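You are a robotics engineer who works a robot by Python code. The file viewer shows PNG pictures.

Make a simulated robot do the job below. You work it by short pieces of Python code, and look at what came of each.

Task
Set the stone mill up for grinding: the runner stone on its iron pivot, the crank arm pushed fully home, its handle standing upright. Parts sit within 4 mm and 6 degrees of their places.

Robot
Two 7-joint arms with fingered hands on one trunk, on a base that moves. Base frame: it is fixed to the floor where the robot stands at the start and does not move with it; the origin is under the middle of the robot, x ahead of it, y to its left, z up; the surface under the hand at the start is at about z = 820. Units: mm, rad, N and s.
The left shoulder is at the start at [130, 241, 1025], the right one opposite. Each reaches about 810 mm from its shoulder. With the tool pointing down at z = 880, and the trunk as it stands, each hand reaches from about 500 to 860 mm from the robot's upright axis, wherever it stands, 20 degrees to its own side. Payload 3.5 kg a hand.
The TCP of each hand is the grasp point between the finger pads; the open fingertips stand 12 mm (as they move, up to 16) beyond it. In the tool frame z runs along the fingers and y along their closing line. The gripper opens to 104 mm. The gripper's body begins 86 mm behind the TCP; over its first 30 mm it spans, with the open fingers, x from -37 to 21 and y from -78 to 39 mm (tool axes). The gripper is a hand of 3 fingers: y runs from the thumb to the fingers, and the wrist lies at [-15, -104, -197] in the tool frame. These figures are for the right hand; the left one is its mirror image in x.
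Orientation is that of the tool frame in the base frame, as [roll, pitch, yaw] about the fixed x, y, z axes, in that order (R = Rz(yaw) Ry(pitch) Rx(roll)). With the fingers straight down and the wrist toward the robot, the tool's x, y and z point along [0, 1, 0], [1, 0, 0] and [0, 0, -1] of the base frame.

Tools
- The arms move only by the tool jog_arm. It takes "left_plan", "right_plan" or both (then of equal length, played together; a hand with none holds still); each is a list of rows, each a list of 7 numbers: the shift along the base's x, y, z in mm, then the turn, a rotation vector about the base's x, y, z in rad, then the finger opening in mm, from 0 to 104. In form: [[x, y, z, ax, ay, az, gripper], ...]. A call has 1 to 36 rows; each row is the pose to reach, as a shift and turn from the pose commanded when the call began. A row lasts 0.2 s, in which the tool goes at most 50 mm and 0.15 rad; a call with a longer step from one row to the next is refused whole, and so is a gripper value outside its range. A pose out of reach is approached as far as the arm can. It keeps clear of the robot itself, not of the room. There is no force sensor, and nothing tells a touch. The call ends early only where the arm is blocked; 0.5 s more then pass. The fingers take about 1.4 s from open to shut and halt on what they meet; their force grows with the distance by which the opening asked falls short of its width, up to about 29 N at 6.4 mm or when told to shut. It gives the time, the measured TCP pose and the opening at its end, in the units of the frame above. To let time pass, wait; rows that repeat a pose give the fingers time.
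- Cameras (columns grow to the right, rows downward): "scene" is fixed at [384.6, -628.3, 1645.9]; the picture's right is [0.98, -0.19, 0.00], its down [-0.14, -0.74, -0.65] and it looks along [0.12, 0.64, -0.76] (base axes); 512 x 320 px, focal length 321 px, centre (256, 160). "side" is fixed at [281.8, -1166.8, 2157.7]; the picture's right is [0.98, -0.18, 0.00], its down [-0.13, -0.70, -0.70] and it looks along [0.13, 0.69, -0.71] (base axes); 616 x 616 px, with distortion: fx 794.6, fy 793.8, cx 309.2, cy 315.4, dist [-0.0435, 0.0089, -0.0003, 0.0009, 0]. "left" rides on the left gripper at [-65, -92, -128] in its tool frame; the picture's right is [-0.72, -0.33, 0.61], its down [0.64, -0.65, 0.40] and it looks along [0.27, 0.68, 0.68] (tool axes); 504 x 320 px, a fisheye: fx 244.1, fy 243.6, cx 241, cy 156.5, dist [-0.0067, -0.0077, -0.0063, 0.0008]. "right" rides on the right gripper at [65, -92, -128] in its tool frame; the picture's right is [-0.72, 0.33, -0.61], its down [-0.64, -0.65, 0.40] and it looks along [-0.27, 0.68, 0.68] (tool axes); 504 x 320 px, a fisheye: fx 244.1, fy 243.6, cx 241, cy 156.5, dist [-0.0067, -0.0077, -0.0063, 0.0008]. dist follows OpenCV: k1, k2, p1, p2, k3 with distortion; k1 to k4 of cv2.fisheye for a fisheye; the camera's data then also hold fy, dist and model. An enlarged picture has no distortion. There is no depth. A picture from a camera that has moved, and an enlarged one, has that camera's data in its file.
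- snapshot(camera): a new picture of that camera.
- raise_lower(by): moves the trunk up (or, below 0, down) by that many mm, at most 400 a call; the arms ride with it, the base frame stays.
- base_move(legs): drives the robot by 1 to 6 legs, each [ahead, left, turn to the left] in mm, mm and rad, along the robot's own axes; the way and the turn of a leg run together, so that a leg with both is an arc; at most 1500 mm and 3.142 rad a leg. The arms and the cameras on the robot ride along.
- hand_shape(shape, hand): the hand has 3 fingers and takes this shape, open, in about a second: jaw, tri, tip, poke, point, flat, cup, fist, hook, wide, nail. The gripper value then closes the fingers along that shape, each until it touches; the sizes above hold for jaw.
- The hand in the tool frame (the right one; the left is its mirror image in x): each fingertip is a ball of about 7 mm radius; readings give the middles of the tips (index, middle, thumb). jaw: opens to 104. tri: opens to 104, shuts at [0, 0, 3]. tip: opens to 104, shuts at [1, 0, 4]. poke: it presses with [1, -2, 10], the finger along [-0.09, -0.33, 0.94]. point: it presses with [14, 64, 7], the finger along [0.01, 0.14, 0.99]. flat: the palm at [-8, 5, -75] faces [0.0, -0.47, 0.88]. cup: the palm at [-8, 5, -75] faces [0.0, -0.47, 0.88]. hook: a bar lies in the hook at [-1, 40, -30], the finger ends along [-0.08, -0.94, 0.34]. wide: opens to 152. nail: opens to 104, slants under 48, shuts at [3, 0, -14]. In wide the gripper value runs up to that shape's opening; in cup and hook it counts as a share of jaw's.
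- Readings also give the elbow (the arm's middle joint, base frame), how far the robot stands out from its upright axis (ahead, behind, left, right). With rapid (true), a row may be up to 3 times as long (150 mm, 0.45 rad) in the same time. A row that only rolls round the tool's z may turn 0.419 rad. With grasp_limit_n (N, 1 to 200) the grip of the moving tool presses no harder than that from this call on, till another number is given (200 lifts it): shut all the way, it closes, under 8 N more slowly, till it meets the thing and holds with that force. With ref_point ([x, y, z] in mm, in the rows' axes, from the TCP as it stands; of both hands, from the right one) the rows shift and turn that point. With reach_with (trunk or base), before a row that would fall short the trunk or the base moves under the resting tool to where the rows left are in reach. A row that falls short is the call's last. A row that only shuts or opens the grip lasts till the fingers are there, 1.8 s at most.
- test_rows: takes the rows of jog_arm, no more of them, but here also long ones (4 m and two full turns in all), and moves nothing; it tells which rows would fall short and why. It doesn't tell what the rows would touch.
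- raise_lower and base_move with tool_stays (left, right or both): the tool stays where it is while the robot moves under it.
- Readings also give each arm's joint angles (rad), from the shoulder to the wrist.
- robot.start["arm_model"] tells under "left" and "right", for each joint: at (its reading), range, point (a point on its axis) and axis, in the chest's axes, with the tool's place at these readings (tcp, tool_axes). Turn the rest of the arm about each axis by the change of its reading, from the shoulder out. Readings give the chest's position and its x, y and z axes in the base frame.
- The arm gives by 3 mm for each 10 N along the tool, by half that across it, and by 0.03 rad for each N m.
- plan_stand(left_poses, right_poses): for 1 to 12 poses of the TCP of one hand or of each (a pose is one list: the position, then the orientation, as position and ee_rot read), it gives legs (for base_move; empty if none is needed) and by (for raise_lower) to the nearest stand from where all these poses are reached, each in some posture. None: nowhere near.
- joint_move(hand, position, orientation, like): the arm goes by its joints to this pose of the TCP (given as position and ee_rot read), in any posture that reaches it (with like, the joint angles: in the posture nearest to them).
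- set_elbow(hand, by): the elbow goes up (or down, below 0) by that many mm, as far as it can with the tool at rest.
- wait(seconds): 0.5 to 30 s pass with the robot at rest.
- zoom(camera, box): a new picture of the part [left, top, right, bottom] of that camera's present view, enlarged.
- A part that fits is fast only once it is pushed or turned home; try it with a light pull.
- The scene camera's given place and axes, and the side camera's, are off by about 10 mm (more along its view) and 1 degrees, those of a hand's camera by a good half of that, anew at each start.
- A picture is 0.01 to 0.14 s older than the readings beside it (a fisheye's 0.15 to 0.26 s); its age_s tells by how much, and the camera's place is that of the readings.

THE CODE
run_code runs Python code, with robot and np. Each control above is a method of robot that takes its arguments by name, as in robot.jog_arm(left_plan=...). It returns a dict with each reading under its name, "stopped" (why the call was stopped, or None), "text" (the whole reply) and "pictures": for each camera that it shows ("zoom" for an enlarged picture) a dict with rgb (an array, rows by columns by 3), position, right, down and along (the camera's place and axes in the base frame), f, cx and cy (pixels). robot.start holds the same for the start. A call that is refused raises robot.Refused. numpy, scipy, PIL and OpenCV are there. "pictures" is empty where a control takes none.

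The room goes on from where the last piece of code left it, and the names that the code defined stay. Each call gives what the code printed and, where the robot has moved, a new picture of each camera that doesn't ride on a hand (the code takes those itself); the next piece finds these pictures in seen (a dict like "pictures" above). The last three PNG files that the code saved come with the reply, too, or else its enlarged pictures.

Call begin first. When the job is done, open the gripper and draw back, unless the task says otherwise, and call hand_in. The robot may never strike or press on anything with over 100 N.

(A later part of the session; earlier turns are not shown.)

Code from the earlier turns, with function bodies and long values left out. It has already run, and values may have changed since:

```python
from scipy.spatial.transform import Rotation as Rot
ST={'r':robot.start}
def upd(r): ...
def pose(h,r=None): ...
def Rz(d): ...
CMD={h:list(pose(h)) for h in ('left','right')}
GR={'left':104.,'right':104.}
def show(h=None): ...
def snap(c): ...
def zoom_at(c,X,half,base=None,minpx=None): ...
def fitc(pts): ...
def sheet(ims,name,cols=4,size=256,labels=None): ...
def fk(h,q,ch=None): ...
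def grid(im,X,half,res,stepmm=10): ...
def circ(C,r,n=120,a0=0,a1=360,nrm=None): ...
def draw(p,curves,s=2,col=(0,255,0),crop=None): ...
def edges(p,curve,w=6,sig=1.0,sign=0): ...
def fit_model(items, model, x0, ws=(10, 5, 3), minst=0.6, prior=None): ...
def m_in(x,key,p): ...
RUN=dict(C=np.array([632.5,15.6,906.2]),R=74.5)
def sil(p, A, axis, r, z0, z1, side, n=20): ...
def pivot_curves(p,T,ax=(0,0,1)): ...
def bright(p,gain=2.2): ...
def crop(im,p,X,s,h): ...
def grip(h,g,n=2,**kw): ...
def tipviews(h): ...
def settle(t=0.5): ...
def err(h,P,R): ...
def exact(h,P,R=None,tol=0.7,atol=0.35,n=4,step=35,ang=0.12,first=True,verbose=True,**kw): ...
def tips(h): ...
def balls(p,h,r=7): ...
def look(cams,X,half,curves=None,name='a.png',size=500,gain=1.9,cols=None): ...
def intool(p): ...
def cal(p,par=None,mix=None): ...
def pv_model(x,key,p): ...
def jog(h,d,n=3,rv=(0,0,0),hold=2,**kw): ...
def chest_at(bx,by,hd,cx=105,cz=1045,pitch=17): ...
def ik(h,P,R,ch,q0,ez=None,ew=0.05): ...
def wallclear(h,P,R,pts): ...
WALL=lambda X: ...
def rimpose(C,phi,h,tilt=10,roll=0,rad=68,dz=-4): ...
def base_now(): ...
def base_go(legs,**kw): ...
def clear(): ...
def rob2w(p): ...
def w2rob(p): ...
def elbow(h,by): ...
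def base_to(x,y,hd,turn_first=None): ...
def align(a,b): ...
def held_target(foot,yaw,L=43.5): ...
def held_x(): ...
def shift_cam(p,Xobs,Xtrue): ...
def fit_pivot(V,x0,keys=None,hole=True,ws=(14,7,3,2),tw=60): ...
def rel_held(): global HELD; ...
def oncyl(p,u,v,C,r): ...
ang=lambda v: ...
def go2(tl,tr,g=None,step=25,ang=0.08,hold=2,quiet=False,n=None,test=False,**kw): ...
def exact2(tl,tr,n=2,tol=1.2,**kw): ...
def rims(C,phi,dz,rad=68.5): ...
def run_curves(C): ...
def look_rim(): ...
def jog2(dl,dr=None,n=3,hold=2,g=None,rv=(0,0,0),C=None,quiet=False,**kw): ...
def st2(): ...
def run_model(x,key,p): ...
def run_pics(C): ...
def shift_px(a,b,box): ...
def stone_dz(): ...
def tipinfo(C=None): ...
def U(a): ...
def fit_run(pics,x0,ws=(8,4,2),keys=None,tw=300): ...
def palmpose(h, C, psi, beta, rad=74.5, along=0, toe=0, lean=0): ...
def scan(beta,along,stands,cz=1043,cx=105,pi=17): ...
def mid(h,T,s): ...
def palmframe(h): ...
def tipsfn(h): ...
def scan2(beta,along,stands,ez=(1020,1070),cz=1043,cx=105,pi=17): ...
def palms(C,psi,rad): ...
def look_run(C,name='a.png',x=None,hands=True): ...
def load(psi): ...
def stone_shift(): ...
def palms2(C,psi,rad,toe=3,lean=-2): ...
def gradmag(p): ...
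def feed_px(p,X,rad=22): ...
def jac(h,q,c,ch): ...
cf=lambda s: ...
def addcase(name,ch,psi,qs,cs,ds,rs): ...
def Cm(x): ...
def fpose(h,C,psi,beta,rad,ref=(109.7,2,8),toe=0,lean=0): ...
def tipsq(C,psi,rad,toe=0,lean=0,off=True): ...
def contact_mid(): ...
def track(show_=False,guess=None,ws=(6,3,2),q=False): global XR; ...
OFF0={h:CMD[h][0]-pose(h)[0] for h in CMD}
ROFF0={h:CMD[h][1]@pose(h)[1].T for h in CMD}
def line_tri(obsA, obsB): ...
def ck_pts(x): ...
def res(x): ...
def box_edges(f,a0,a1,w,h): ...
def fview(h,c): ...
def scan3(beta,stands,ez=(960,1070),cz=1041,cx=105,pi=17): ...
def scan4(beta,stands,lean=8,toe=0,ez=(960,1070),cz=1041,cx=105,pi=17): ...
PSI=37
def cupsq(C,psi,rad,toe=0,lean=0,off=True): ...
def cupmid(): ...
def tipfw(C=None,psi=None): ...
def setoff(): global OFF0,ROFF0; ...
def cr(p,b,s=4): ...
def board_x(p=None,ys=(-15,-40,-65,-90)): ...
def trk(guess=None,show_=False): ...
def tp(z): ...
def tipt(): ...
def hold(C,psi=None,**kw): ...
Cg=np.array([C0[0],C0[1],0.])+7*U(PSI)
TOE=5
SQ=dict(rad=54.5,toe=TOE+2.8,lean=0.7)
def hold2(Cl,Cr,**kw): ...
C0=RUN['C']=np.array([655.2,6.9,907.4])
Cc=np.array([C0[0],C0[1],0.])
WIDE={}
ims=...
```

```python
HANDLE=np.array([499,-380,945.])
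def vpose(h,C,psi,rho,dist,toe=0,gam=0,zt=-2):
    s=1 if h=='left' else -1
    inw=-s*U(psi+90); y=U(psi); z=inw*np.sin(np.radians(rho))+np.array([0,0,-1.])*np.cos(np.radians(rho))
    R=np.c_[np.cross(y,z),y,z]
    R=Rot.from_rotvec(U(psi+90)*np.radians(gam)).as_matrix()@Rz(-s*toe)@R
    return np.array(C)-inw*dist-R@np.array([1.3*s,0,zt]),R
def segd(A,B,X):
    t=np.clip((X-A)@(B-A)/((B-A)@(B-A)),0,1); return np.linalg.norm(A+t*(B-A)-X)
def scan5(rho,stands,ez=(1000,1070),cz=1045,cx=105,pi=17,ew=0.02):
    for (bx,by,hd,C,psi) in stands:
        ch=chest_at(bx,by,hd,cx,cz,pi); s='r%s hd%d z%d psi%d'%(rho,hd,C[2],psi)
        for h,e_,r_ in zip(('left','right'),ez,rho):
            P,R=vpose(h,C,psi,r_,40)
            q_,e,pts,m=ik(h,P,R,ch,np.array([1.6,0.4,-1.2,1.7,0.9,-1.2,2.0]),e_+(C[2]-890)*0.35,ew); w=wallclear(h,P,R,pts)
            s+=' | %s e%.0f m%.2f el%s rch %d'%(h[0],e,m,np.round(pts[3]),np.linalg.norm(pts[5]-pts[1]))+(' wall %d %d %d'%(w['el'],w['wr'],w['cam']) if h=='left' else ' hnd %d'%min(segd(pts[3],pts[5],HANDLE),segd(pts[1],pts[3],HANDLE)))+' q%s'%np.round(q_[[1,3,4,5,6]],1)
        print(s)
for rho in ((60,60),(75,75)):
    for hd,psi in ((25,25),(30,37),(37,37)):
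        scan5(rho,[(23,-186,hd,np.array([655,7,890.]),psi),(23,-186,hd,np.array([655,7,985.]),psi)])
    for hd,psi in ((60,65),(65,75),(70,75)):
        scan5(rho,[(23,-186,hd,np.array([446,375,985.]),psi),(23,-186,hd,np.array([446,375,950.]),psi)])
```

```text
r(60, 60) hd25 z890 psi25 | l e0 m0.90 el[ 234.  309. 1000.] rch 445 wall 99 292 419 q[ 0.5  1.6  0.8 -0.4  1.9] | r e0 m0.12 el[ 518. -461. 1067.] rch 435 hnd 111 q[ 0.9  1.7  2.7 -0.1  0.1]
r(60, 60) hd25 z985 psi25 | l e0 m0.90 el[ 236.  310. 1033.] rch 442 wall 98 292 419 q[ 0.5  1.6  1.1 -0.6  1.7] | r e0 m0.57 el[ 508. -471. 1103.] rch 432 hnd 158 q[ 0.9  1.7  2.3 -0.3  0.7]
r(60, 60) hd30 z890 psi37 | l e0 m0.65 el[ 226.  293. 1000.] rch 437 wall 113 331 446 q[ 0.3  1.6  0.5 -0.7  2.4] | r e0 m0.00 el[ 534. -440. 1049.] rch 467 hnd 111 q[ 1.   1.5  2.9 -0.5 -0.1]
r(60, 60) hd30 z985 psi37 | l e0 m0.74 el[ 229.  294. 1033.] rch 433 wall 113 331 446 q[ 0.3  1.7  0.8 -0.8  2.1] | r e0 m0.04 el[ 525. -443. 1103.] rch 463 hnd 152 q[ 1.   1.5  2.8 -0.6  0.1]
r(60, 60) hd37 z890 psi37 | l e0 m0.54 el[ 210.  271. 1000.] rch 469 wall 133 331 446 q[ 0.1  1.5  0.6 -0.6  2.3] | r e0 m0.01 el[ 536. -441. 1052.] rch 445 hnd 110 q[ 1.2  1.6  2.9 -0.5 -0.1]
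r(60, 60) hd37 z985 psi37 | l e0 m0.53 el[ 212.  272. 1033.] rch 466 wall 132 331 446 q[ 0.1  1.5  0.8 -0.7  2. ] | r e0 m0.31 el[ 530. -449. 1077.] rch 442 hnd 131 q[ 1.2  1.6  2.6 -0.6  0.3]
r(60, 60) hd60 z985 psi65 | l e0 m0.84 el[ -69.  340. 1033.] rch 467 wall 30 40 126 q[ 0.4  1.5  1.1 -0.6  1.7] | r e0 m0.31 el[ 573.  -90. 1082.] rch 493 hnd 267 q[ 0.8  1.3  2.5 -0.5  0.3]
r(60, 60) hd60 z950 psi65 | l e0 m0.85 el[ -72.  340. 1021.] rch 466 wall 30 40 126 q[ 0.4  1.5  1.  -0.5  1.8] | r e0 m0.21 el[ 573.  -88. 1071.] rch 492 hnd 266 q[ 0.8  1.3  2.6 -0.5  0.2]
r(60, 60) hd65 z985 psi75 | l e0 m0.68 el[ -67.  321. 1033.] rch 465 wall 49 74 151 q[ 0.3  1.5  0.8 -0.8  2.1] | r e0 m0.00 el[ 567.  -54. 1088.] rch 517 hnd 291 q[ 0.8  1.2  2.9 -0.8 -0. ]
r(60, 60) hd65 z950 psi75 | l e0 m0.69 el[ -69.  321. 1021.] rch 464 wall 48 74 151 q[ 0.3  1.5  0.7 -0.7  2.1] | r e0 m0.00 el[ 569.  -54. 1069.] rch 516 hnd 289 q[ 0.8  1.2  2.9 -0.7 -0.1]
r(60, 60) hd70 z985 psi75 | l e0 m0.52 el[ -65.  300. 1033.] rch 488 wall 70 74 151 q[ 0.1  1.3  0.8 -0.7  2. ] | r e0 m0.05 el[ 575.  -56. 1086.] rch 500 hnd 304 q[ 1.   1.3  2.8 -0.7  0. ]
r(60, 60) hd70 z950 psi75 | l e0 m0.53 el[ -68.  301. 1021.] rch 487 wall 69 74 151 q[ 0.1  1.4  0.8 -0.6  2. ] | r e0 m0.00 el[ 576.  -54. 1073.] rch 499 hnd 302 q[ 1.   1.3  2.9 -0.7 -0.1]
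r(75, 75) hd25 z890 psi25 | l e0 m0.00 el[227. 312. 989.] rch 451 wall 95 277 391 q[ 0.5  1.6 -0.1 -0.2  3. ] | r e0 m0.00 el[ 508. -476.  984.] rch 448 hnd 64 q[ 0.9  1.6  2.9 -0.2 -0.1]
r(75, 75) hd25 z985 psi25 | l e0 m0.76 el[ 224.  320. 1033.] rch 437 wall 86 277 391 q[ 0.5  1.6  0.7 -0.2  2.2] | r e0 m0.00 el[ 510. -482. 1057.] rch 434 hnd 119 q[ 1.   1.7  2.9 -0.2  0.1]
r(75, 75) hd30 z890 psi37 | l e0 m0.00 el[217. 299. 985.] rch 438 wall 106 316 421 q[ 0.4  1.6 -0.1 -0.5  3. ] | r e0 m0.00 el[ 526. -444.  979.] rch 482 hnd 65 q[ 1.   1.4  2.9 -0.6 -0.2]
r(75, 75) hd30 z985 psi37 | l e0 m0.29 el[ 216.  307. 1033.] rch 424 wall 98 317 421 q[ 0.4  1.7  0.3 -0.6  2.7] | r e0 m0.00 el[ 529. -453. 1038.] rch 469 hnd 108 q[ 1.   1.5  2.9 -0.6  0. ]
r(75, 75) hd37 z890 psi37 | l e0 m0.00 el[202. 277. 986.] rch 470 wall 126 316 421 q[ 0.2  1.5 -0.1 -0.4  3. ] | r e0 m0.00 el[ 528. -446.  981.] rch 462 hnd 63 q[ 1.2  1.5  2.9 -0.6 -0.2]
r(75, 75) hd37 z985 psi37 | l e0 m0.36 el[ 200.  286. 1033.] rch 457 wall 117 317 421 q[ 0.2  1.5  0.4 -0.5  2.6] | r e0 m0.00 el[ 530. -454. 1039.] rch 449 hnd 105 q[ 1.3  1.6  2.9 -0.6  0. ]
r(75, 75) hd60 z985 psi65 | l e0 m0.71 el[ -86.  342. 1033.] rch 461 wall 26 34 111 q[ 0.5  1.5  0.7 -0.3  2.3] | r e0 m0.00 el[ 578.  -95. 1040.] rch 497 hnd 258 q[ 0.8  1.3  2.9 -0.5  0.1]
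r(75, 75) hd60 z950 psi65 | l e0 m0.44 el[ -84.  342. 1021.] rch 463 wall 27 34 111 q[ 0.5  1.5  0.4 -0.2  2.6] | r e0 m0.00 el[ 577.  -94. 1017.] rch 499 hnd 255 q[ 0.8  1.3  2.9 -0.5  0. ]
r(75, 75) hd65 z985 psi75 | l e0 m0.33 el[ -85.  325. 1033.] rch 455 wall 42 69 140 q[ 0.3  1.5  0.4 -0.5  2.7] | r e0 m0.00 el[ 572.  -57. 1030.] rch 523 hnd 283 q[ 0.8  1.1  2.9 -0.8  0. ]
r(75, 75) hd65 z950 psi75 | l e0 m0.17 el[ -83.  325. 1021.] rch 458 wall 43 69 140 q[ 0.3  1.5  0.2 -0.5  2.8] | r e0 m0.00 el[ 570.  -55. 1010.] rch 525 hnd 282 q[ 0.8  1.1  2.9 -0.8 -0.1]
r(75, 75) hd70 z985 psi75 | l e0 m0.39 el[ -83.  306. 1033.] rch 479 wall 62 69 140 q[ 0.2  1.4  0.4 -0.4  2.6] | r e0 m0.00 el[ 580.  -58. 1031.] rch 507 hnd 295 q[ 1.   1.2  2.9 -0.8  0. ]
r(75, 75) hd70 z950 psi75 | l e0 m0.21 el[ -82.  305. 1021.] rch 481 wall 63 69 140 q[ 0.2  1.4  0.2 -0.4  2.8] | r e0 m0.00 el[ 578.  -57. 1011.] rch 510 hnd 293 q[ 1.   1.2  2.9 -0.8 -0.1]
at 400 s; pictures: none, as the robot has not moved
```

```python
for rho in ((45,45),(55,50),(60,55)):
    for hd,psi in ((25,22),(30,22),(37,22),(30,30),(30,37),(37,37)):
        scan5(rho,[(23,-186,hd,np.array([655,7,872.]),psi)],ez=(1020,1090))
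    for hd,psi in ((68,68),(68,74)):
        scan5(rho,[(23,-186,hd,np.array([446,375,965.]),psi),(23,-186,hd,np.array([446,375,932.]),psi)],ez=(1020,1090))
```

```text
r(45, 45) hd25 z872 psi22 | l e0 m0.82 el[ 252.  293. 1014.] rch 459 wall 117 311 445 q[ 0.4  1.5  1.1 -0.6  1.6] | r e0 m0.50 el[ 520. -451. 1084.] rch 419 hnd 125 q[ 0.8  1.7  1.4 -0.3  1.4]
r(45, 45) hd30 z872 psi22 | l e0 m0.66 el[ 243.  277. 1014.] rch 482 wall 132 311 445 q[ 0.3  1.4  1.1 -0.6  1.5] | r e0 m0.43 el[ 525. -453. 1083.] rch 400 hnd 126 q[ 1.   1.8  1.3 -0.3  1.5]
r(45, 45) hd37 z872 psi22 | l e0 m0.44 el[ 229.  248. 1014.] rch 515 wall 159 311 445 q[ 0.   1.2  1.3 -0.6  1.3] | r e0 m0.27 el[ 526. -454. 1080.] rch 376 hnd 124 q[ 1.2  1.9  1.2 -0.3  1.5]
r(45, 45) hd30 z872 psi30 | l e0 m0.67 el[ 242.  278. 1014.] rch 463 wall 130 333 461 q[ 0.3  1.5  0.9 -0.7  1.8] | r e0 m0.43 el[ 530. -442. 1084.] rch 428 hnd 133 q[ 1.   1.7  2.  -0.3  0.7]
r(45, 45) hd30 z872 psi37 | l e0 m0.65 el[ 245.  274. 1014.] rch 450 wall 134 355 475 q[ 0.3  1.6  0.7 -0.9  2. ] | r e0 m0.61 el[ 535. -435. 1061.] rch 453 hnd 118 q[ 1.   1.6  2.3 -0.5  0.3]
r(45, 45) hd37 z872 psi37 | l e0 m0.45 el[ 227.  251. 1014.] rch 482 wall 156 355 475 q[ 0.   1.4  0.8 -0.8  1.9] | r e0 m0.44 el[ 538. -434. 1070.] rch 430 hnd 122 q[ 1.2  1.7  2.3 -0.4  0.3]
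r(45, 45) hd68 z965 psi68 | l e0 m0.49 el[ -39.  299. 1046.] rch 510 wall 74 61 150 q[ 0.1  1.2  1.1 -0.8  1.5] | r e0 m0.54 el[ 573.  -72. 1109.] rch 471 hnd 297 q[ 0.9  1.5  2.3 -0.6  0.5]
r(45, 45) hd68 z932 psi68 | l e0 m0.50 el[ -42.  301. 1035.] rch 507 wall 72 61 150 q[ 0.1  1.2  1.1 -0.8  1.6] | r e0 m0.71 el[ 580.  -72. 1077.] rch 468 hnd 291 q[ 1.   1.5  2.1 -0.6  0.5]
r(45, 45) hd68 z965 psi74 | l e0 m0.49 el[ -38.  299. 1046.] rch 499 wall 74 79 162 q[ 0.1  1.3  1.  -0.9  1.7] | r e0 m0.54 el[ 572.  -56. 1088.] rch 493 hnd 299 q[ 0.9  1.3  2.3 -0.7  0.3]
r(45, 45) hd68 z932 psi74 | l e0 m0.50 el[ -41.  300. 1035.] rch 496 wall 73 79 162 q[ 0.1  1.3  0.9 -0.9  1.8] | r e0 m0.53 el[ 574.  -56. 1074.] rch 490 hnd 297 q[ 0.9  1.3  2.3 -0.7  0.3]
r(55, 50) hd25 z872 psi22 | l e0 m0.87 el[ 243.  303. 1014.] rch 457 wall 106 292 423 q[ 0.5  1.5  1.  -0.4  1.7] | r e0 m0.44 el[ 519. -453. 1084.] rch 421 hnd 121 q[ 0.9  1.7  1.4 -0.2  1.4]
r(55, 50) hd30 z872 psi22 | l e0 m0.71 el[ 234.  287. 1014.] rch 480 wall 120 292 423 q[ 0.3  1.4  1.2 -0.4  1.6] | r e0 m0.37 el[ 524. -456. 1083.] rch 402 hnd 122 q[ 1.   1.8  1.3 -0.2  1.5]
r(55, 50) hd37 z872 psi22 | l e0 m0.48 el[ 221.  259. 1014.] rch 513 wall 147 292 423 q[ 0.1  1.2  1.5 -0.3  1.2] | r e0 m0.15 el[ 525. -456. 1084.] rch 379 hnd 122 q[ 1.2  1.9  1.3 -0.2  1.5]
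r(55, 50) hd30 z872 psi30 | l e0 m0.72 el[ 231.  290. 1014.] rch 457 wall 117 315 440 q[ 0.3  1.5  0.7 -0.5  2.1] | r e0 m0.38 el[ 529. -443. 1082.] rch 431 hnd 129 q[ 1.   1.7  2.4 -0.2  0.3]
r(55, 50) hd30 z872 psi37 | l e0 m0.66 el[ 234.  287. 1014.] rch 441 wall 120 338 455 q[ 0.3  1.6  0.5 -0.7  2.3] | r e0 m0.42 el[ 535. -437. 1051.] rch 458 hnd 112 q[ 1.   1.5  2.4 -0.5  0.2]
r(55, 50) hd37 z872 psi37 | l e0 m0.50 el[ 217.  265. 1014.] rch 474 wall 140 338 455 q[ 0.1  1.4  0.6 -0.6  2.2] | r e0 m0.66 el[ 536. -443. 1029.] rch 436 hnd 94 q[ 1.2  1.6  2.2 -0.5  0.3]
r(55, 50) hd68 z965 psi68 | l e0 m0.57 el[ -61.  308. 1046.] rch 499 wall 63 53 139 q[ 0.2  1.3  1.1 -0.6  1.7] | r e0 m0.70 el[ 582.  -76. 1071.] rch 473 hnd 289 q[ 1.   1.4  2.2 -0.6  0.5]
r(55, 50) hd68 z932 psi68 | l e0 m0.57 el[ -62.  308. 1035.] rch 498 wall 63 53 139 q[ 0.2  1.3  1.  -0.5  1.8] | r e0 m0.43 el[ 579.  -73. 1087.] rch 471 hnd 293 q[ 1.   1.5  2.4 -0.5  0.3]
r(55, 50) hd68 z965 psi74 | l e0 m0.57 el[ -61.  307. 1046.] rch 485 wall 63 73 153 q[ 0.2  1.4  0.9 -0.7  2. ] | r e0 m0.41 el[ 574.  -58. 1082.] rch 496 hnd 297 q[ 0.9  1.3  2.5 -0.7  0.2]
r(55, 50) hd68 z932 psi74 | l e0 m0.57 el[ -61.  308. 1035.] rch 485 wall 63 73 153 q[ 0.2  1.4  0.8 -0.7  2. ] | r e0 m0.31 el[ 574.  -56. 1076.] rch 494 hnd 297 q[ 0.9  1.3  2.6 -0.6  0.1]
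r(60, 55) hd25 z872 psi22 | l e0 m0.83 el[ 240.  305. 1014.] rch 458 wall 103 284 412 q[ 0.5  1.5  0.9 -0.3  1.9] | r e0 m0.37 el[ 519. -454. 1084.] rch 423 hnd 116 q[ 0.9  1.7  1.8 -0.1  1.1]
r(60, 55) hd30 z872 psi22 | l e0 m0.72 el[ 231.  290. 1014.] rch 481 wall 117 284 412 q[ 0.3  1.4  1.1 -0.2  1.7] | r e0 m0.30 el[ 524. -456. 1084.] rch 405 hnd 118 q[ 1.   1.8  1.4 -0.1  1.5]
r(60, 55) hd37 z872 psi22 | l e0 m0.49 el[ 219.  261. 1014.] rch 513 wall 144 284 412 q[ 0.1  1.2  1.7 -0.2  1.1] | r e0 m0.30 el[ 523. -464. 1064.] rch 383 hnd 107 q[ 1.3  1.9  1.4 -0.1  1.3]
r(60, 55) hd30 z872 psi30 | l e0 m0.69 el[ 228.  293. 1014.] rch 457 wall 113 307 430 q[ 0.3  1.5  0.5 -0.4  2.3] | r e0 m0.45 el[ 528. -454. 1051.] rch 436 hnd 108 q[ 1.   1.6  2.4 -0.3  0.3]
r(60, 55) hd30 z872 psi37 | l e0 m0.46 el[ 230.  291. 1014.] rch 440 wall 116 331 446 q[ 0.3  1.6  0.4 -0.6  2.5] | r e0 m0.00 el[ 536. -433. 1061.] rch 464 hnd 117 q[ 0.9  1.5  2.9 -0.4 -0.2]
r(60, 55) hd37 z872 psi37 | l e0 m0.52 el[ 214.  269. 1014.] rch 472 wall 136 331 446 q[ 0.1  1.4  0.5 -0.5  2.5] | r e0 m0.46 el[ 535. -444. 1024.] rch 442 hnd 91 q[ 1.2  1.6  2.4 -0.5  0.2]
r(60, 55) hd68 z965 psi68 | l e0 m0.60 el[ -69.  310. 1046.] rch 495 wall 60 50 133 q[ 0.2  1.3  1.1 -0.5  1.8] | r e0 m0.41 el[ 581.  -79. 1081.] rch 474 hnd 290 q[ 1.   1.4  2.5 -0.6  0.3]
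r(60, 55) hd68 z932 psi68 | l e0 m0.60 el[ -68.  310. 1035.] rch 495 wall 60 50 133 q[ 0.2  1.3  1.  -0.4  1.9] | r e0 m0.48 el[ 583.  -78. 1056.] rch 474 hnd 285 q[ 1.   1.4  2.4 -0.5  0.3]
r(60, 55) hd68 z965 psi74 | l e0 m0.60 el[ -69.  310. 1046.] rch 480 wall 60 70 149 q[ 0.2  1.4  0.8 -0.6  2.1] | r e0 m0.02 el[ 570.  -56. 1101.] rch 499 hnd 300 q[ 0.9  1.3  2.8 -0.7 -0. ]
r(60, 55) hd68 z932 psi74 | l e0 m0.60 el[ -69.  310. 1035.] rch 481 wall 60 70 149 q[ 0.2  1.4  0.7 -0.6  2.2] | r e0 m0.05 el[ 574.  -55. 1079.] rch 498 hnd 298 q[ 0.9  1.3  2.8 -0.6 -0.1]
at 400 s; pictures: none, as the robot has not moved
```

```python
base_to(23,-186,32)
PSI=23; RHO=50
def vsq(C,psi,dist,toe=0,gam=0,rho=0,off=True):
    out=[]
    for h in ('left','right'):
        P,R=vpose(h,C,psi,RHO+rho,dist,toe,gam); out.append((P+OFF0[h],ROFF0[h]@R) if off else (P,R))
    return out
T=vsq(Cc+[0,0,990],PSI,105,off=False)
print(go2(*T,test=True))
```

```text
time: 400.6
left P [ 583.5   15.4 1059.9] err [-3.221  0.722 -2.769] rerr(deg) [0.578 0.035 0.087] gap 134.3 elb [250.3, 245.0, 1039.9] q [1.784, 0.077, -0.958, 1.606, 1.084, -1.525, 2.847]
right P [ 684.7 -144.8 1058.6] err [ 2.647 -2.593 -0.347] rerr(deg) [0.024 0.193 0.489] gap 135.5 elb [491.0, -510.6, 1086.3] q [2.304, 1.293, -1.625, 1.607, 2.087, -1.267, 1.838]
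t 400.6 base [23.4, -187.5, 0.563] out [626.0, 240.0, 309.0, 581.0] chest [110.8, -129.7, 1049.5]
left wall clearance {'sh': 293, 'el': 164, 'wr': 364, 'cam': 409, 'tips': 453}
every row is in reach
left fingertips at the last pose, as now bent (base frame): [[679.0, 131.0, 997.0], [675.0, 140.0, 983.0], [540.0, 76.0, 991.0]]
right fingertips at the last pose, as now bent (base frame): [[766.0, -63.0, 998.0], [770.0, -72.0, 985.0], [632.0, -126.0, 994.0]]
{'stopped': None, 'text': 'every row is in reach\nleft fingertips at the last pose, as now bent (base frame): [[679.0, 131.0, 997.0], [675.0, 140.0, 983.0], [540.0, 76.0, 991.0]]\nright fingertips at the last pose, as now bent (base frame): [[766.0, -63.0, 998.0], [770.0, -72.0, 985.0], [632.0, -126.0, 994.0]]', 'every row is in reach': '', 'left fingertips at the last pose, as now bent (base frame)': [[679.0, 131.0, 997.0], [675.0, 140.0, 983.0], [540.0, 76.0, 991.0]], 'right fingertips at the last pose, as now bent (base frame)': [[766.0, -63.0, 998.0], [770.0, -72.0, 985.0], [632.0, -126.0, 994.0]], 'pictures': {}}
at 401 s; pictures: scene, side
```

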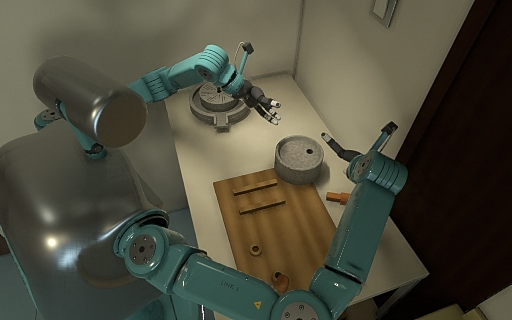

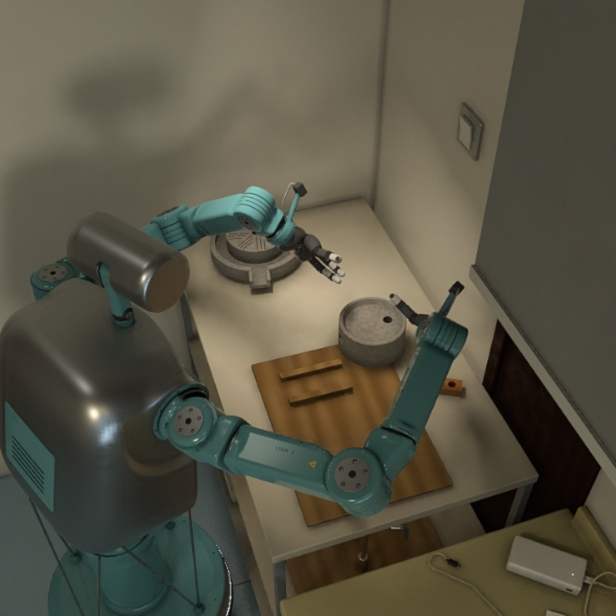

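```python
def hnd():
    P,T,pts=fk('right',ST['r']['right_joint angles']); d=min(segd(pts[3],pts[5],HANDLE),segd(pts[1],pts[3],HANDLE)); print('right arm axis to handle top %.0f'%d); return d
go2(*T); clear(); hnd()
go2(*vsq(Cc+[0,0,935],PSI,80,off=False),g=140); clear(); hnd(); tipfw()
ims=[bright(cal(zoom_at(c,C0,150,cal(snap(c)))),1.7) for c in ('left','right','scene','side')]
sheet([i['rgb'] if isinstance(i,dict) else i for i in ims],'a.png',2,600)
```

```text
left P [611.7 101.2 988.7] err [-3.398 -0.174 -1.01 ] rerr(deg) [ 0.14  -0.683  0.174] gap 134.3 elb [207.7, 299.6, 1000.8] q [1.665, 0.319, -1.077, 1.447, 1.227, -0.929, 1.192]
right P [697.1 -91.3 988.9] err [ 1.798 -3.726 -0.81 ] rerr(deg) [-0.461  0.111 -0.024] gap 135.5 elb [499.7, -503.1, 1063.3] q [2.03, 1.283, -1.576, 1.752, 1.854, -0.709, 0.862]
t 405.4 base [23.4, -187.6, 0.563] out [741.0, 240.0, 386.0, 583.0] chest [110.7, -130.2, 1050.0]
left wall clearance {'sh': 293, 'el': 106, 'wr': 243, 'cam': 374, 'tips': 385}
right arm axis to handle top 150
left P [620.6  77.6 934.8] err [-4.267 -0.761  0.09 ] rerr(deg) [ 0.14  -0.683  0.174] gap 139.5 elb [209.9, 287.9, 972.1] q [1.581, 0.286, -1.141, 1.449, 1.122, -0.834, 1.237]
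right P [686.2 -68.4 933.6] err [ 0.667 -3.839 -1.11 ] rerr(deg) [-0.422  0.167 -0.038] gap 141.0 elb [505.1, -493.2, 1057.5] q [2.018, 1.255, -1.74, 1.813, 1.747, -0.52, 0.946]
t 406.7 base [23.4, -187.6, 0.563] out [740.0, 240.0, 374.0, 584.0] chest [110.7, -130.2, 1049.4]
left wall clearance {'sh': 293, 'el': 116, 'wr': 265, 'cam': 397, 'tips': 408}
right arm axis to handle top 128
   left r [108.2 117.4 119.1] z [945.8 932.5 940. ] ahead [ 70.6  72.9 -83.1]
   right r [113.8 121.9 119.4] z [943.8 930.4 940.6] ahead [ 75.8  76.4 -79.5]
Traceback (most recent call last):
  File "code113", line 5, in <module>
    ims=[bright(cal(zoom_at(c,C0,150,cal(snap(c)))),1.7) for c in ('left','right','scene','side')]
                    ~~~~~~~^^^^^^^^^^^^^^^^^^^^^^^
  File "code7", line 12, in zoom_at
    return zoom(c,[u-hw,v-h,u+hw,v+h])
  File "code5", line 58, in zoom
    r=robot.zoom(camera=c,box=[float(b) for b in box]); p=dict(r['pictures']['zoom']); p['cam']=c
Refused: -2.038345478244537 is not a number from 0 to 320
at 407 s; pictures: scene, side, 1071_zoom.png
```

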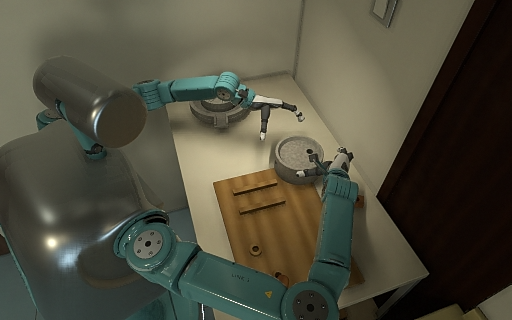

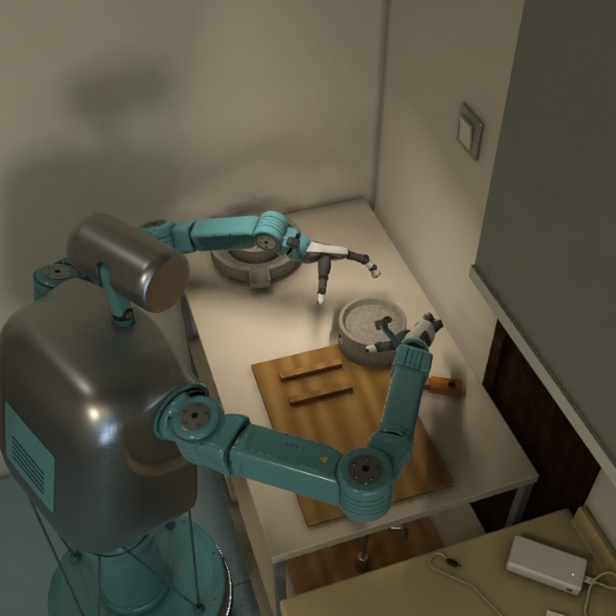

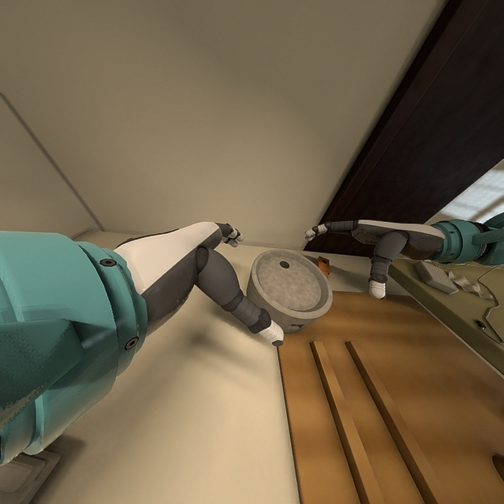

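```python
def views(C,name='a.png',half=(105,105,150,150),size=650):
    ims=[]
    for c,hf in zip(('left','right','scene','side'),half):
        try: i=bright(cal(zoom_at(c,C,hf,cal(snap(c)))),1.7)
        except Exception as e: i=bright(snap(c),1.7)
        ims.append(i['rgb'] if isinstance(i,dict) else i)
    sheet(ims,name,2,size)
elbow('left',35)
go2(*vsq(Cc+[0,0,890],PSI,68,off=False),quiet=True,hold=0)
exact2(*vsq(Cc+[0,0,874],PSI,58,off=False),tol=1.0,n=1)
setoff(); show(); clear(); hnd(); tipfw()
views(C0-[0,0,20])
```

```text
left P [620.9  77.7 934.8] err [-3.967 -0.661  0.09 ] rerr(deg) [ 0.14  -0.683  0.174] gap 139.5 elb [209.8, 301.1, 1013.4] q [1.735, 0.332, -1.375, 1.449, 1.23, -0.681, 1.33]
t 407.6 base [23.4, -187.6, 0.563] out [740.0, 240.0, 381.0, 584.0] chest [110.9, -130.1, 1049.8]
left wall clearance {'sh': 293, 'el': 104, 'wr': 265, 'cam': 397, 'tips': 408}
left at [634.3  59.9 874.1] rest [-0.837 -1.79  -0.39 ] [-0.568  0.667 -0.232] cmd-meas [3.305 1.097 3.475] elb [220.7, 281.8, 978.8]
right at [676.3 -45.4 873.6] rest [0.637 1.09  0.11 ] [ 0.369 -0.189  0.037] cmd-meas [-0.705  2.823  0.265] elb [517.0, -477.0, 1043.1]
left P [634.3  59.9 874.1] err [-3.305 -1.097 -3.475] rerr(deg) [ 0.568 -0.667  0.232] gap 139.5 elb [220.7, 281.8, 978.8] q [1.641, 0.265, -1.429, 1.381, 1.112, -0.59, 1.363]
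right P [676.3 -45.4 873.6] err [ 0.705 -2.823 -0.265] rerr(deg) [-0.369  0.189 -0.037] gap 141.0 elb [517.0, -477.0, 1043.1] q [1.895, 1.185, -1.796, 1.812, 1.548, -0.358, 1.091]
t 410.2 base [23.4, -187.6, 0.563] out [740.0, 240.0, 359.0, 577.0] chest [111.2, -130.3, 1050.6]
left wall clearance {'sh': 293, 'el': 123, 'wr': 286, 'cam': 418, 'tips': 427}
right arm axis to handle top 102
   left r [ 97.3 105.5 100.2] z [885.3 872.1 879.1] ahead [ 76.3  78.6 -77.4]
   right r [ 96.5 103.5 102.2] z [883.8 870.4 880.6] ahead [ 75.6  76.3 -79.6]
at 410 s; pictures: scene, side, a.png
```

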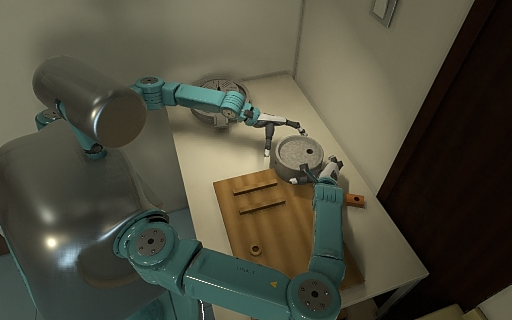

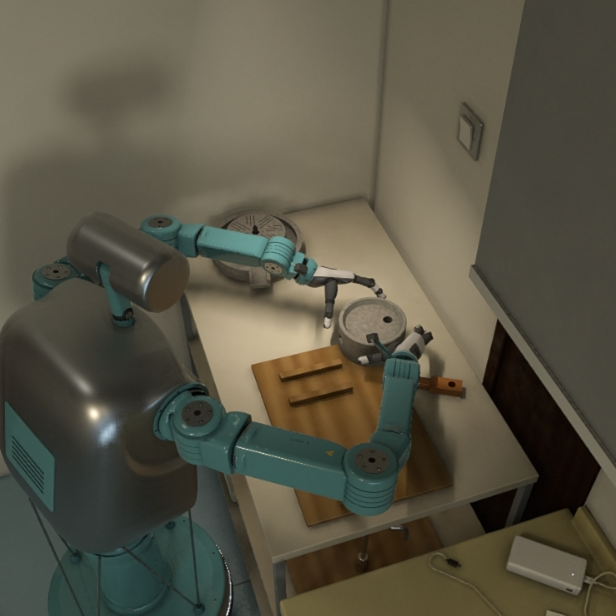

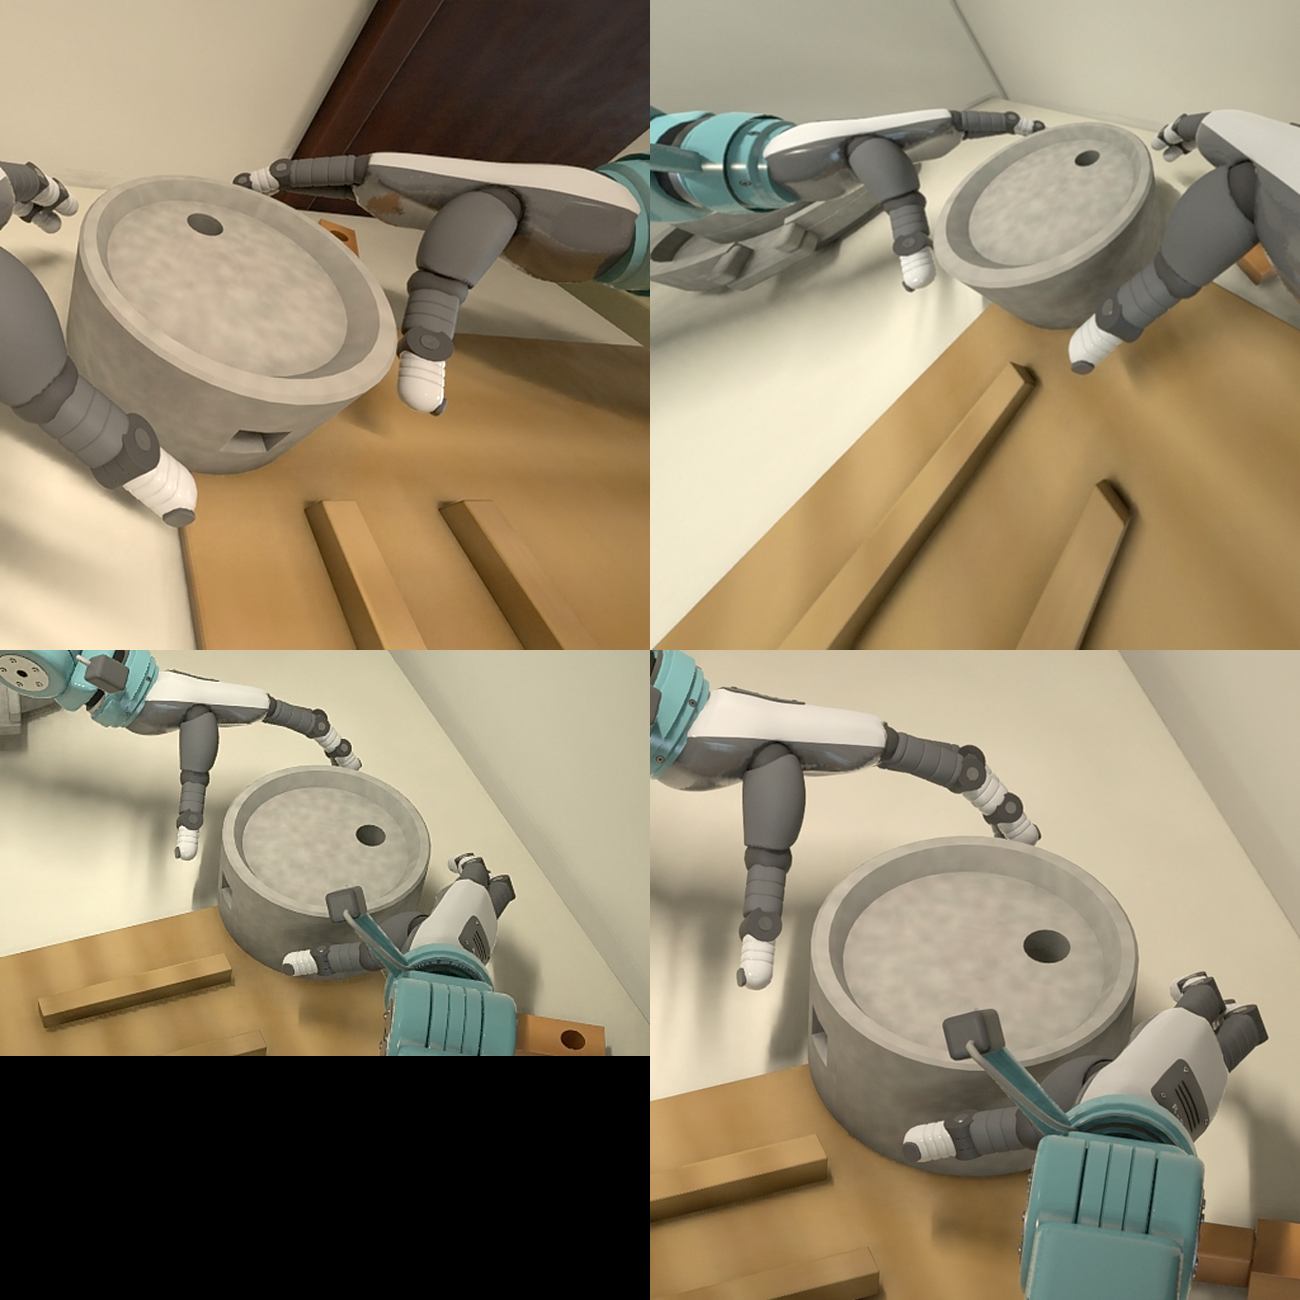

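```python
def load2():
    u=U(PSI+90)
    for h,sg in (('left',1),('right',-1)):
        d=CMD[h][0]-pose(h)[0]-OFF0[h]; rv=np.degrees(Rot.from_matrix(pose(h)[1]@CMD[h][1].T@ROFF0[h]).as_rotvec()); t=np.array(ST['r'][h+'_fingertips'])
        print('  %s in %.1f fwd %.1f up %.1f | rot %.1f %.1f %.1f | y %.0f %.0f %.0f x %.0f %.0f %.0f'%(h[0],-sg*d@u,d@U(PSI),d[2],rv@U(PSI),rv@u,rv[2],*t[:,1],*t[:,0]),end='')
    print()
C0=RUN['C']=np.array([654.5,6.2,907.4]); Cc=np.array([C0[0],C0[1],0.])
ZT=868; GAM=-3
go2(*vsq(Cc+[0,0,ZT],PSI,54,gam=GAM),quiet=True,g=126,n=2); load2(); tipfw()
for d in (47,42,37):
    go2(*vsq(Cc+[0,0,ZT],PSI,d,gam=GAM),quiet=True,n=2,hold=1); print(d); load2(); tipfw()
views(C0-[0,0,20])
```

```text
l in 0.3 fwd 1.5 up 0.5 | rot -0.1 0.3 -0.1 | y 68 69 -69 x -6 11 0  r in -0.1 fwd -1.0 up -1.4 | rot -0.3 0.0 -0.0 | y 69 70 -69 x 6 -11 -0
   left r [83.8 91.6 89.6] z [877.2 863.9 866.3] ahead [ 66.3  68.  -70.8]
   right r [85.9 92.9 87.5] z [879.4 865.5 867.9] ahead [ 69.5  70.8 -68.1]
47
  l in 0.0 fwd 1.0 up -0.6 | rot -0.1 0.3 -0.2 | y 69 70 -71 x -6 10 -1  r in 1.7 fwd -1.2 up -0.4 | rot -0.3 0.0 -0.0 | y 69 70 -70 x 6 -11 -0
   left r [80.3 87.3 87.2] z [878.9 865.5 868.9] ahead [ 67.3  69.3 -72.3]
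   right r [83.1 90.2 84.3] z [878.4 864.3 866.3] ahead [ 69.6  71.7 -68.7]
42
  l in -0.1 fwd -0.3 up -1.5 | rot -0.1 0.3 -0.1 | y 70 70 -71 x -5 10 -1  r in 1.4 fwd -1.6 up -0.5 | rot 0.0 -0.2 0.1 | y 70 70 -70 x 7 -11 -0
   left r [80.7 85.4 83.1] z [878.8 866.4 869.8] ahead [ 70.3  70.7 -70.9]
   right r [80.8 87.4 81. ] z [879.4 864.6 866.1] ahead [ 70.8  72.1 -68.3]
37
  l in 2.6 fwd -0.6 up -1.6 | rot -0.2 0.4 -0.1 | y 70 70 -71 x -4 10 -1  r in 2.4 fwd -1.7 up 0.2 | rot 0.0 -0.1 0.1 | y 71 70 -71 x 6 -11 -0
   left r [80.1 84.4 81.7] z [878.6 866.4 870.1] ahead [ 70.3  70.9 -70.7]
   right r [80.3 85.2 80.7] z [878.  863.8 866.4] ahead [ 71.8  72.2 -69.4]
at 414 s; pictures: scene, side, a.png
```

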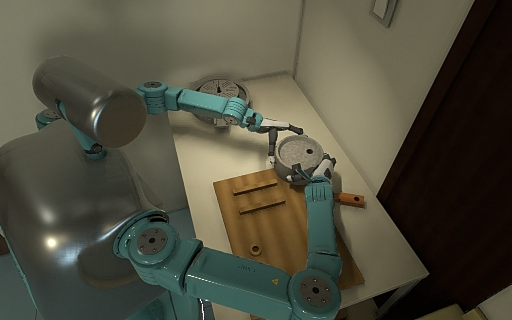

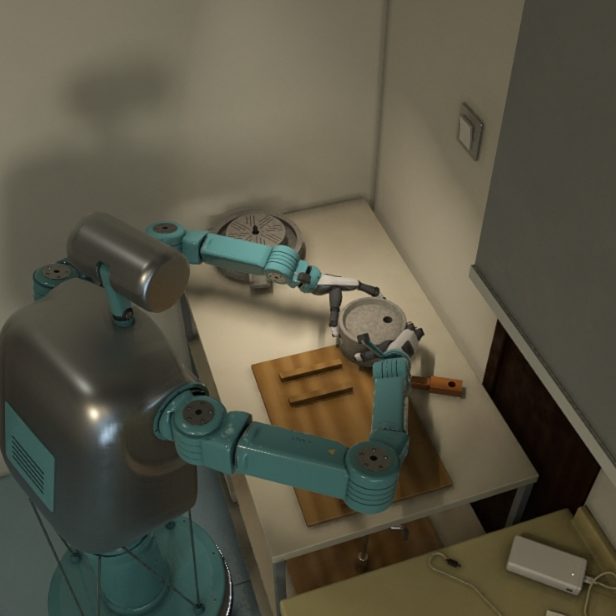

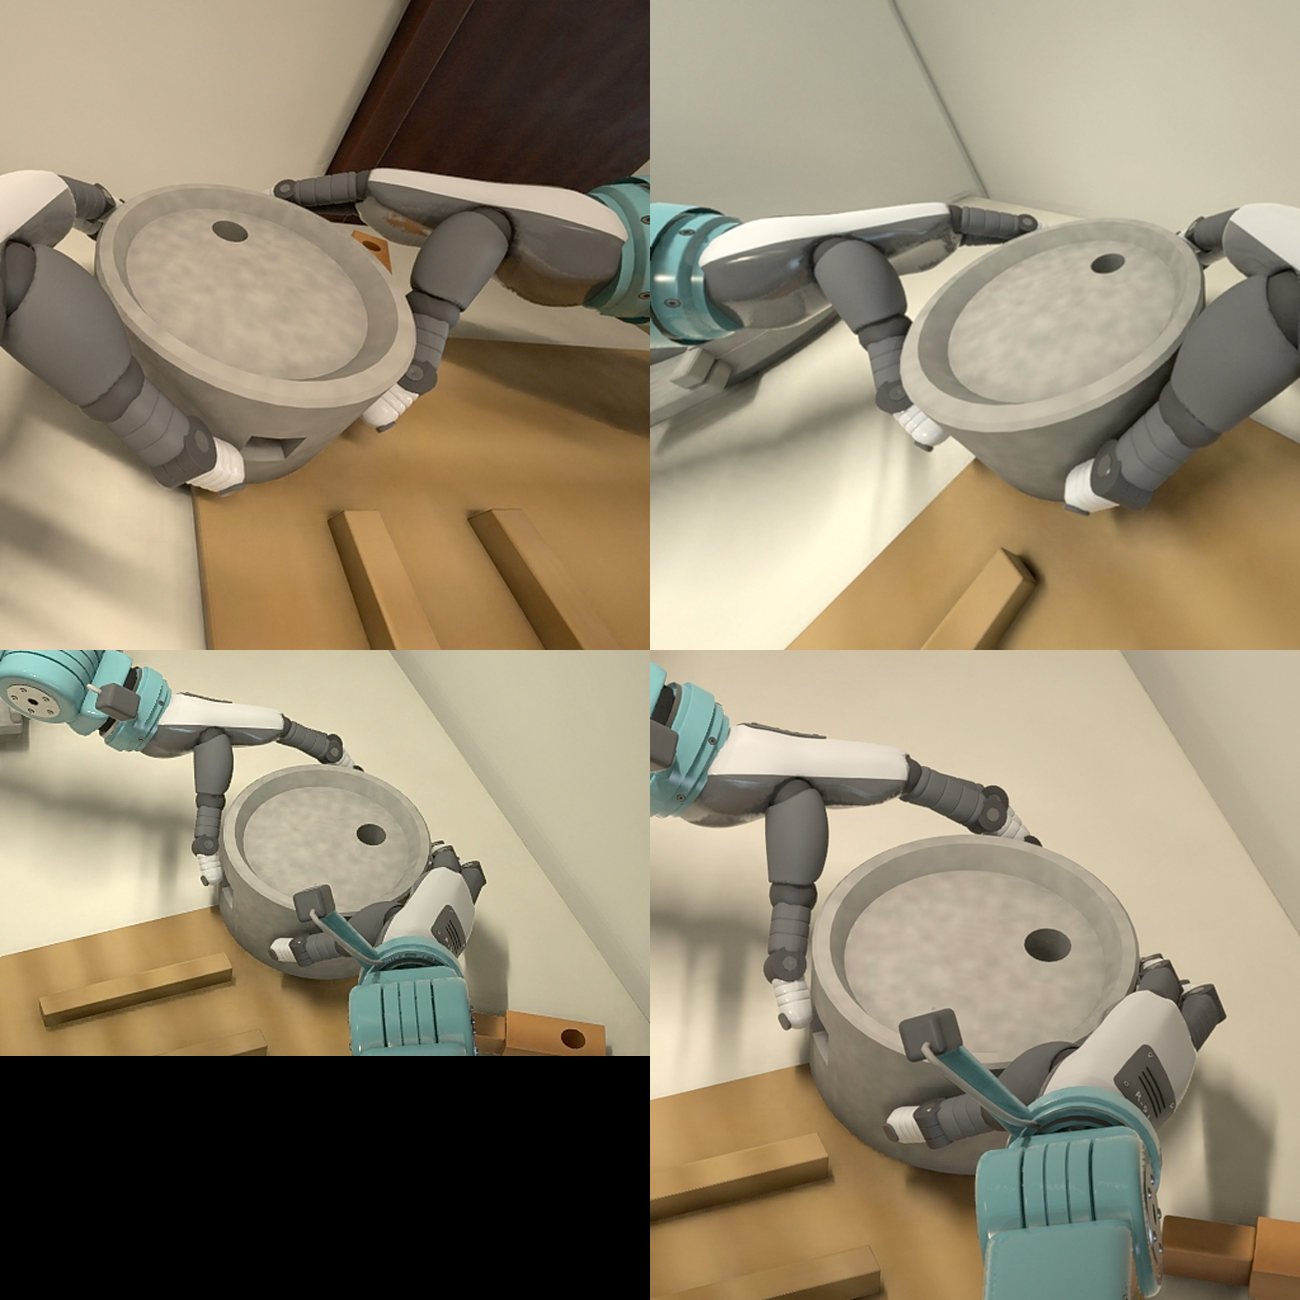

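```python
for L,d,toe in ((10,35,0.5),(20,30.5,1.0),(200,26,1.5)):
    go2(*vsq(Cc+[0,0,ZT],PSI,d,toe=toe,gam=GAM,rho=-toe),quiet=True,n=3,hold=2,g=0,grasp_limit_n=L); print(L,d); load2(); tipfw()
print(board_x())
views(C0-[0,0,20])
```

```text
10 35
  l in 2.1 fwd -0.1 up -2.4 | rot -0.2 0.3 0.1 | y 71 68 -69 x -4 11 2  r in 3.8 fwd -3.6 up 0.3 | rot -0.2 0.1 0.1 | y 70 64 -72 x 5 -12 -2
   left r [79.  79.9 79.1] z [879.6 865.6 867.8] ahead [ 70.7  67.9 -68.8]
   right r [81.3 81.  79.7] z [877.  861.3 864.7] ahead [ 73.2  68.4 -68. ]
20 30.5
  l in 7.9 fwd -1.1 up -1.8 | rot -0.3 0.1 0.6 | y 69 65 -70 x -5 12 2  r in 8.0 fwd -1.1 up -1.3 | rot -0.2 0.3 -0.5 | y 69 64 -70 x 3 -12 -3
   left r [78.1 80.1 79.7] z [879.  864.2 867.3] ahead [ 69.7  66.6 -68.5]
   right r [78.8 78.8 80.9] z [877.7 862.8 866.2] ahead [ 69.9  65.9 -69.2]
200 26
  l in 10.1 fwd -0.6 up -4.0 | rot -0.1 0.3 1.0 | y 69 66 -68 x -2 13 2  r in 11.2 fwd -1.5 up -2.1 | rot -0.2 0.3 -1.1 | y 69 64 -70 x 3 -13 -4
   left r [77.4 79.2 78.1] z [879.1 865.7 869. ] ahead [ 69.   66.8 -67.8]
   right r [78.7 78.8 79.4] z [877.5 863.5 865.8] ahead [ 70.3  65.9 -68.2]
[376.725 378.672 381.744 384.557]
at 418 s; pictures: scene, side, a.png
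```

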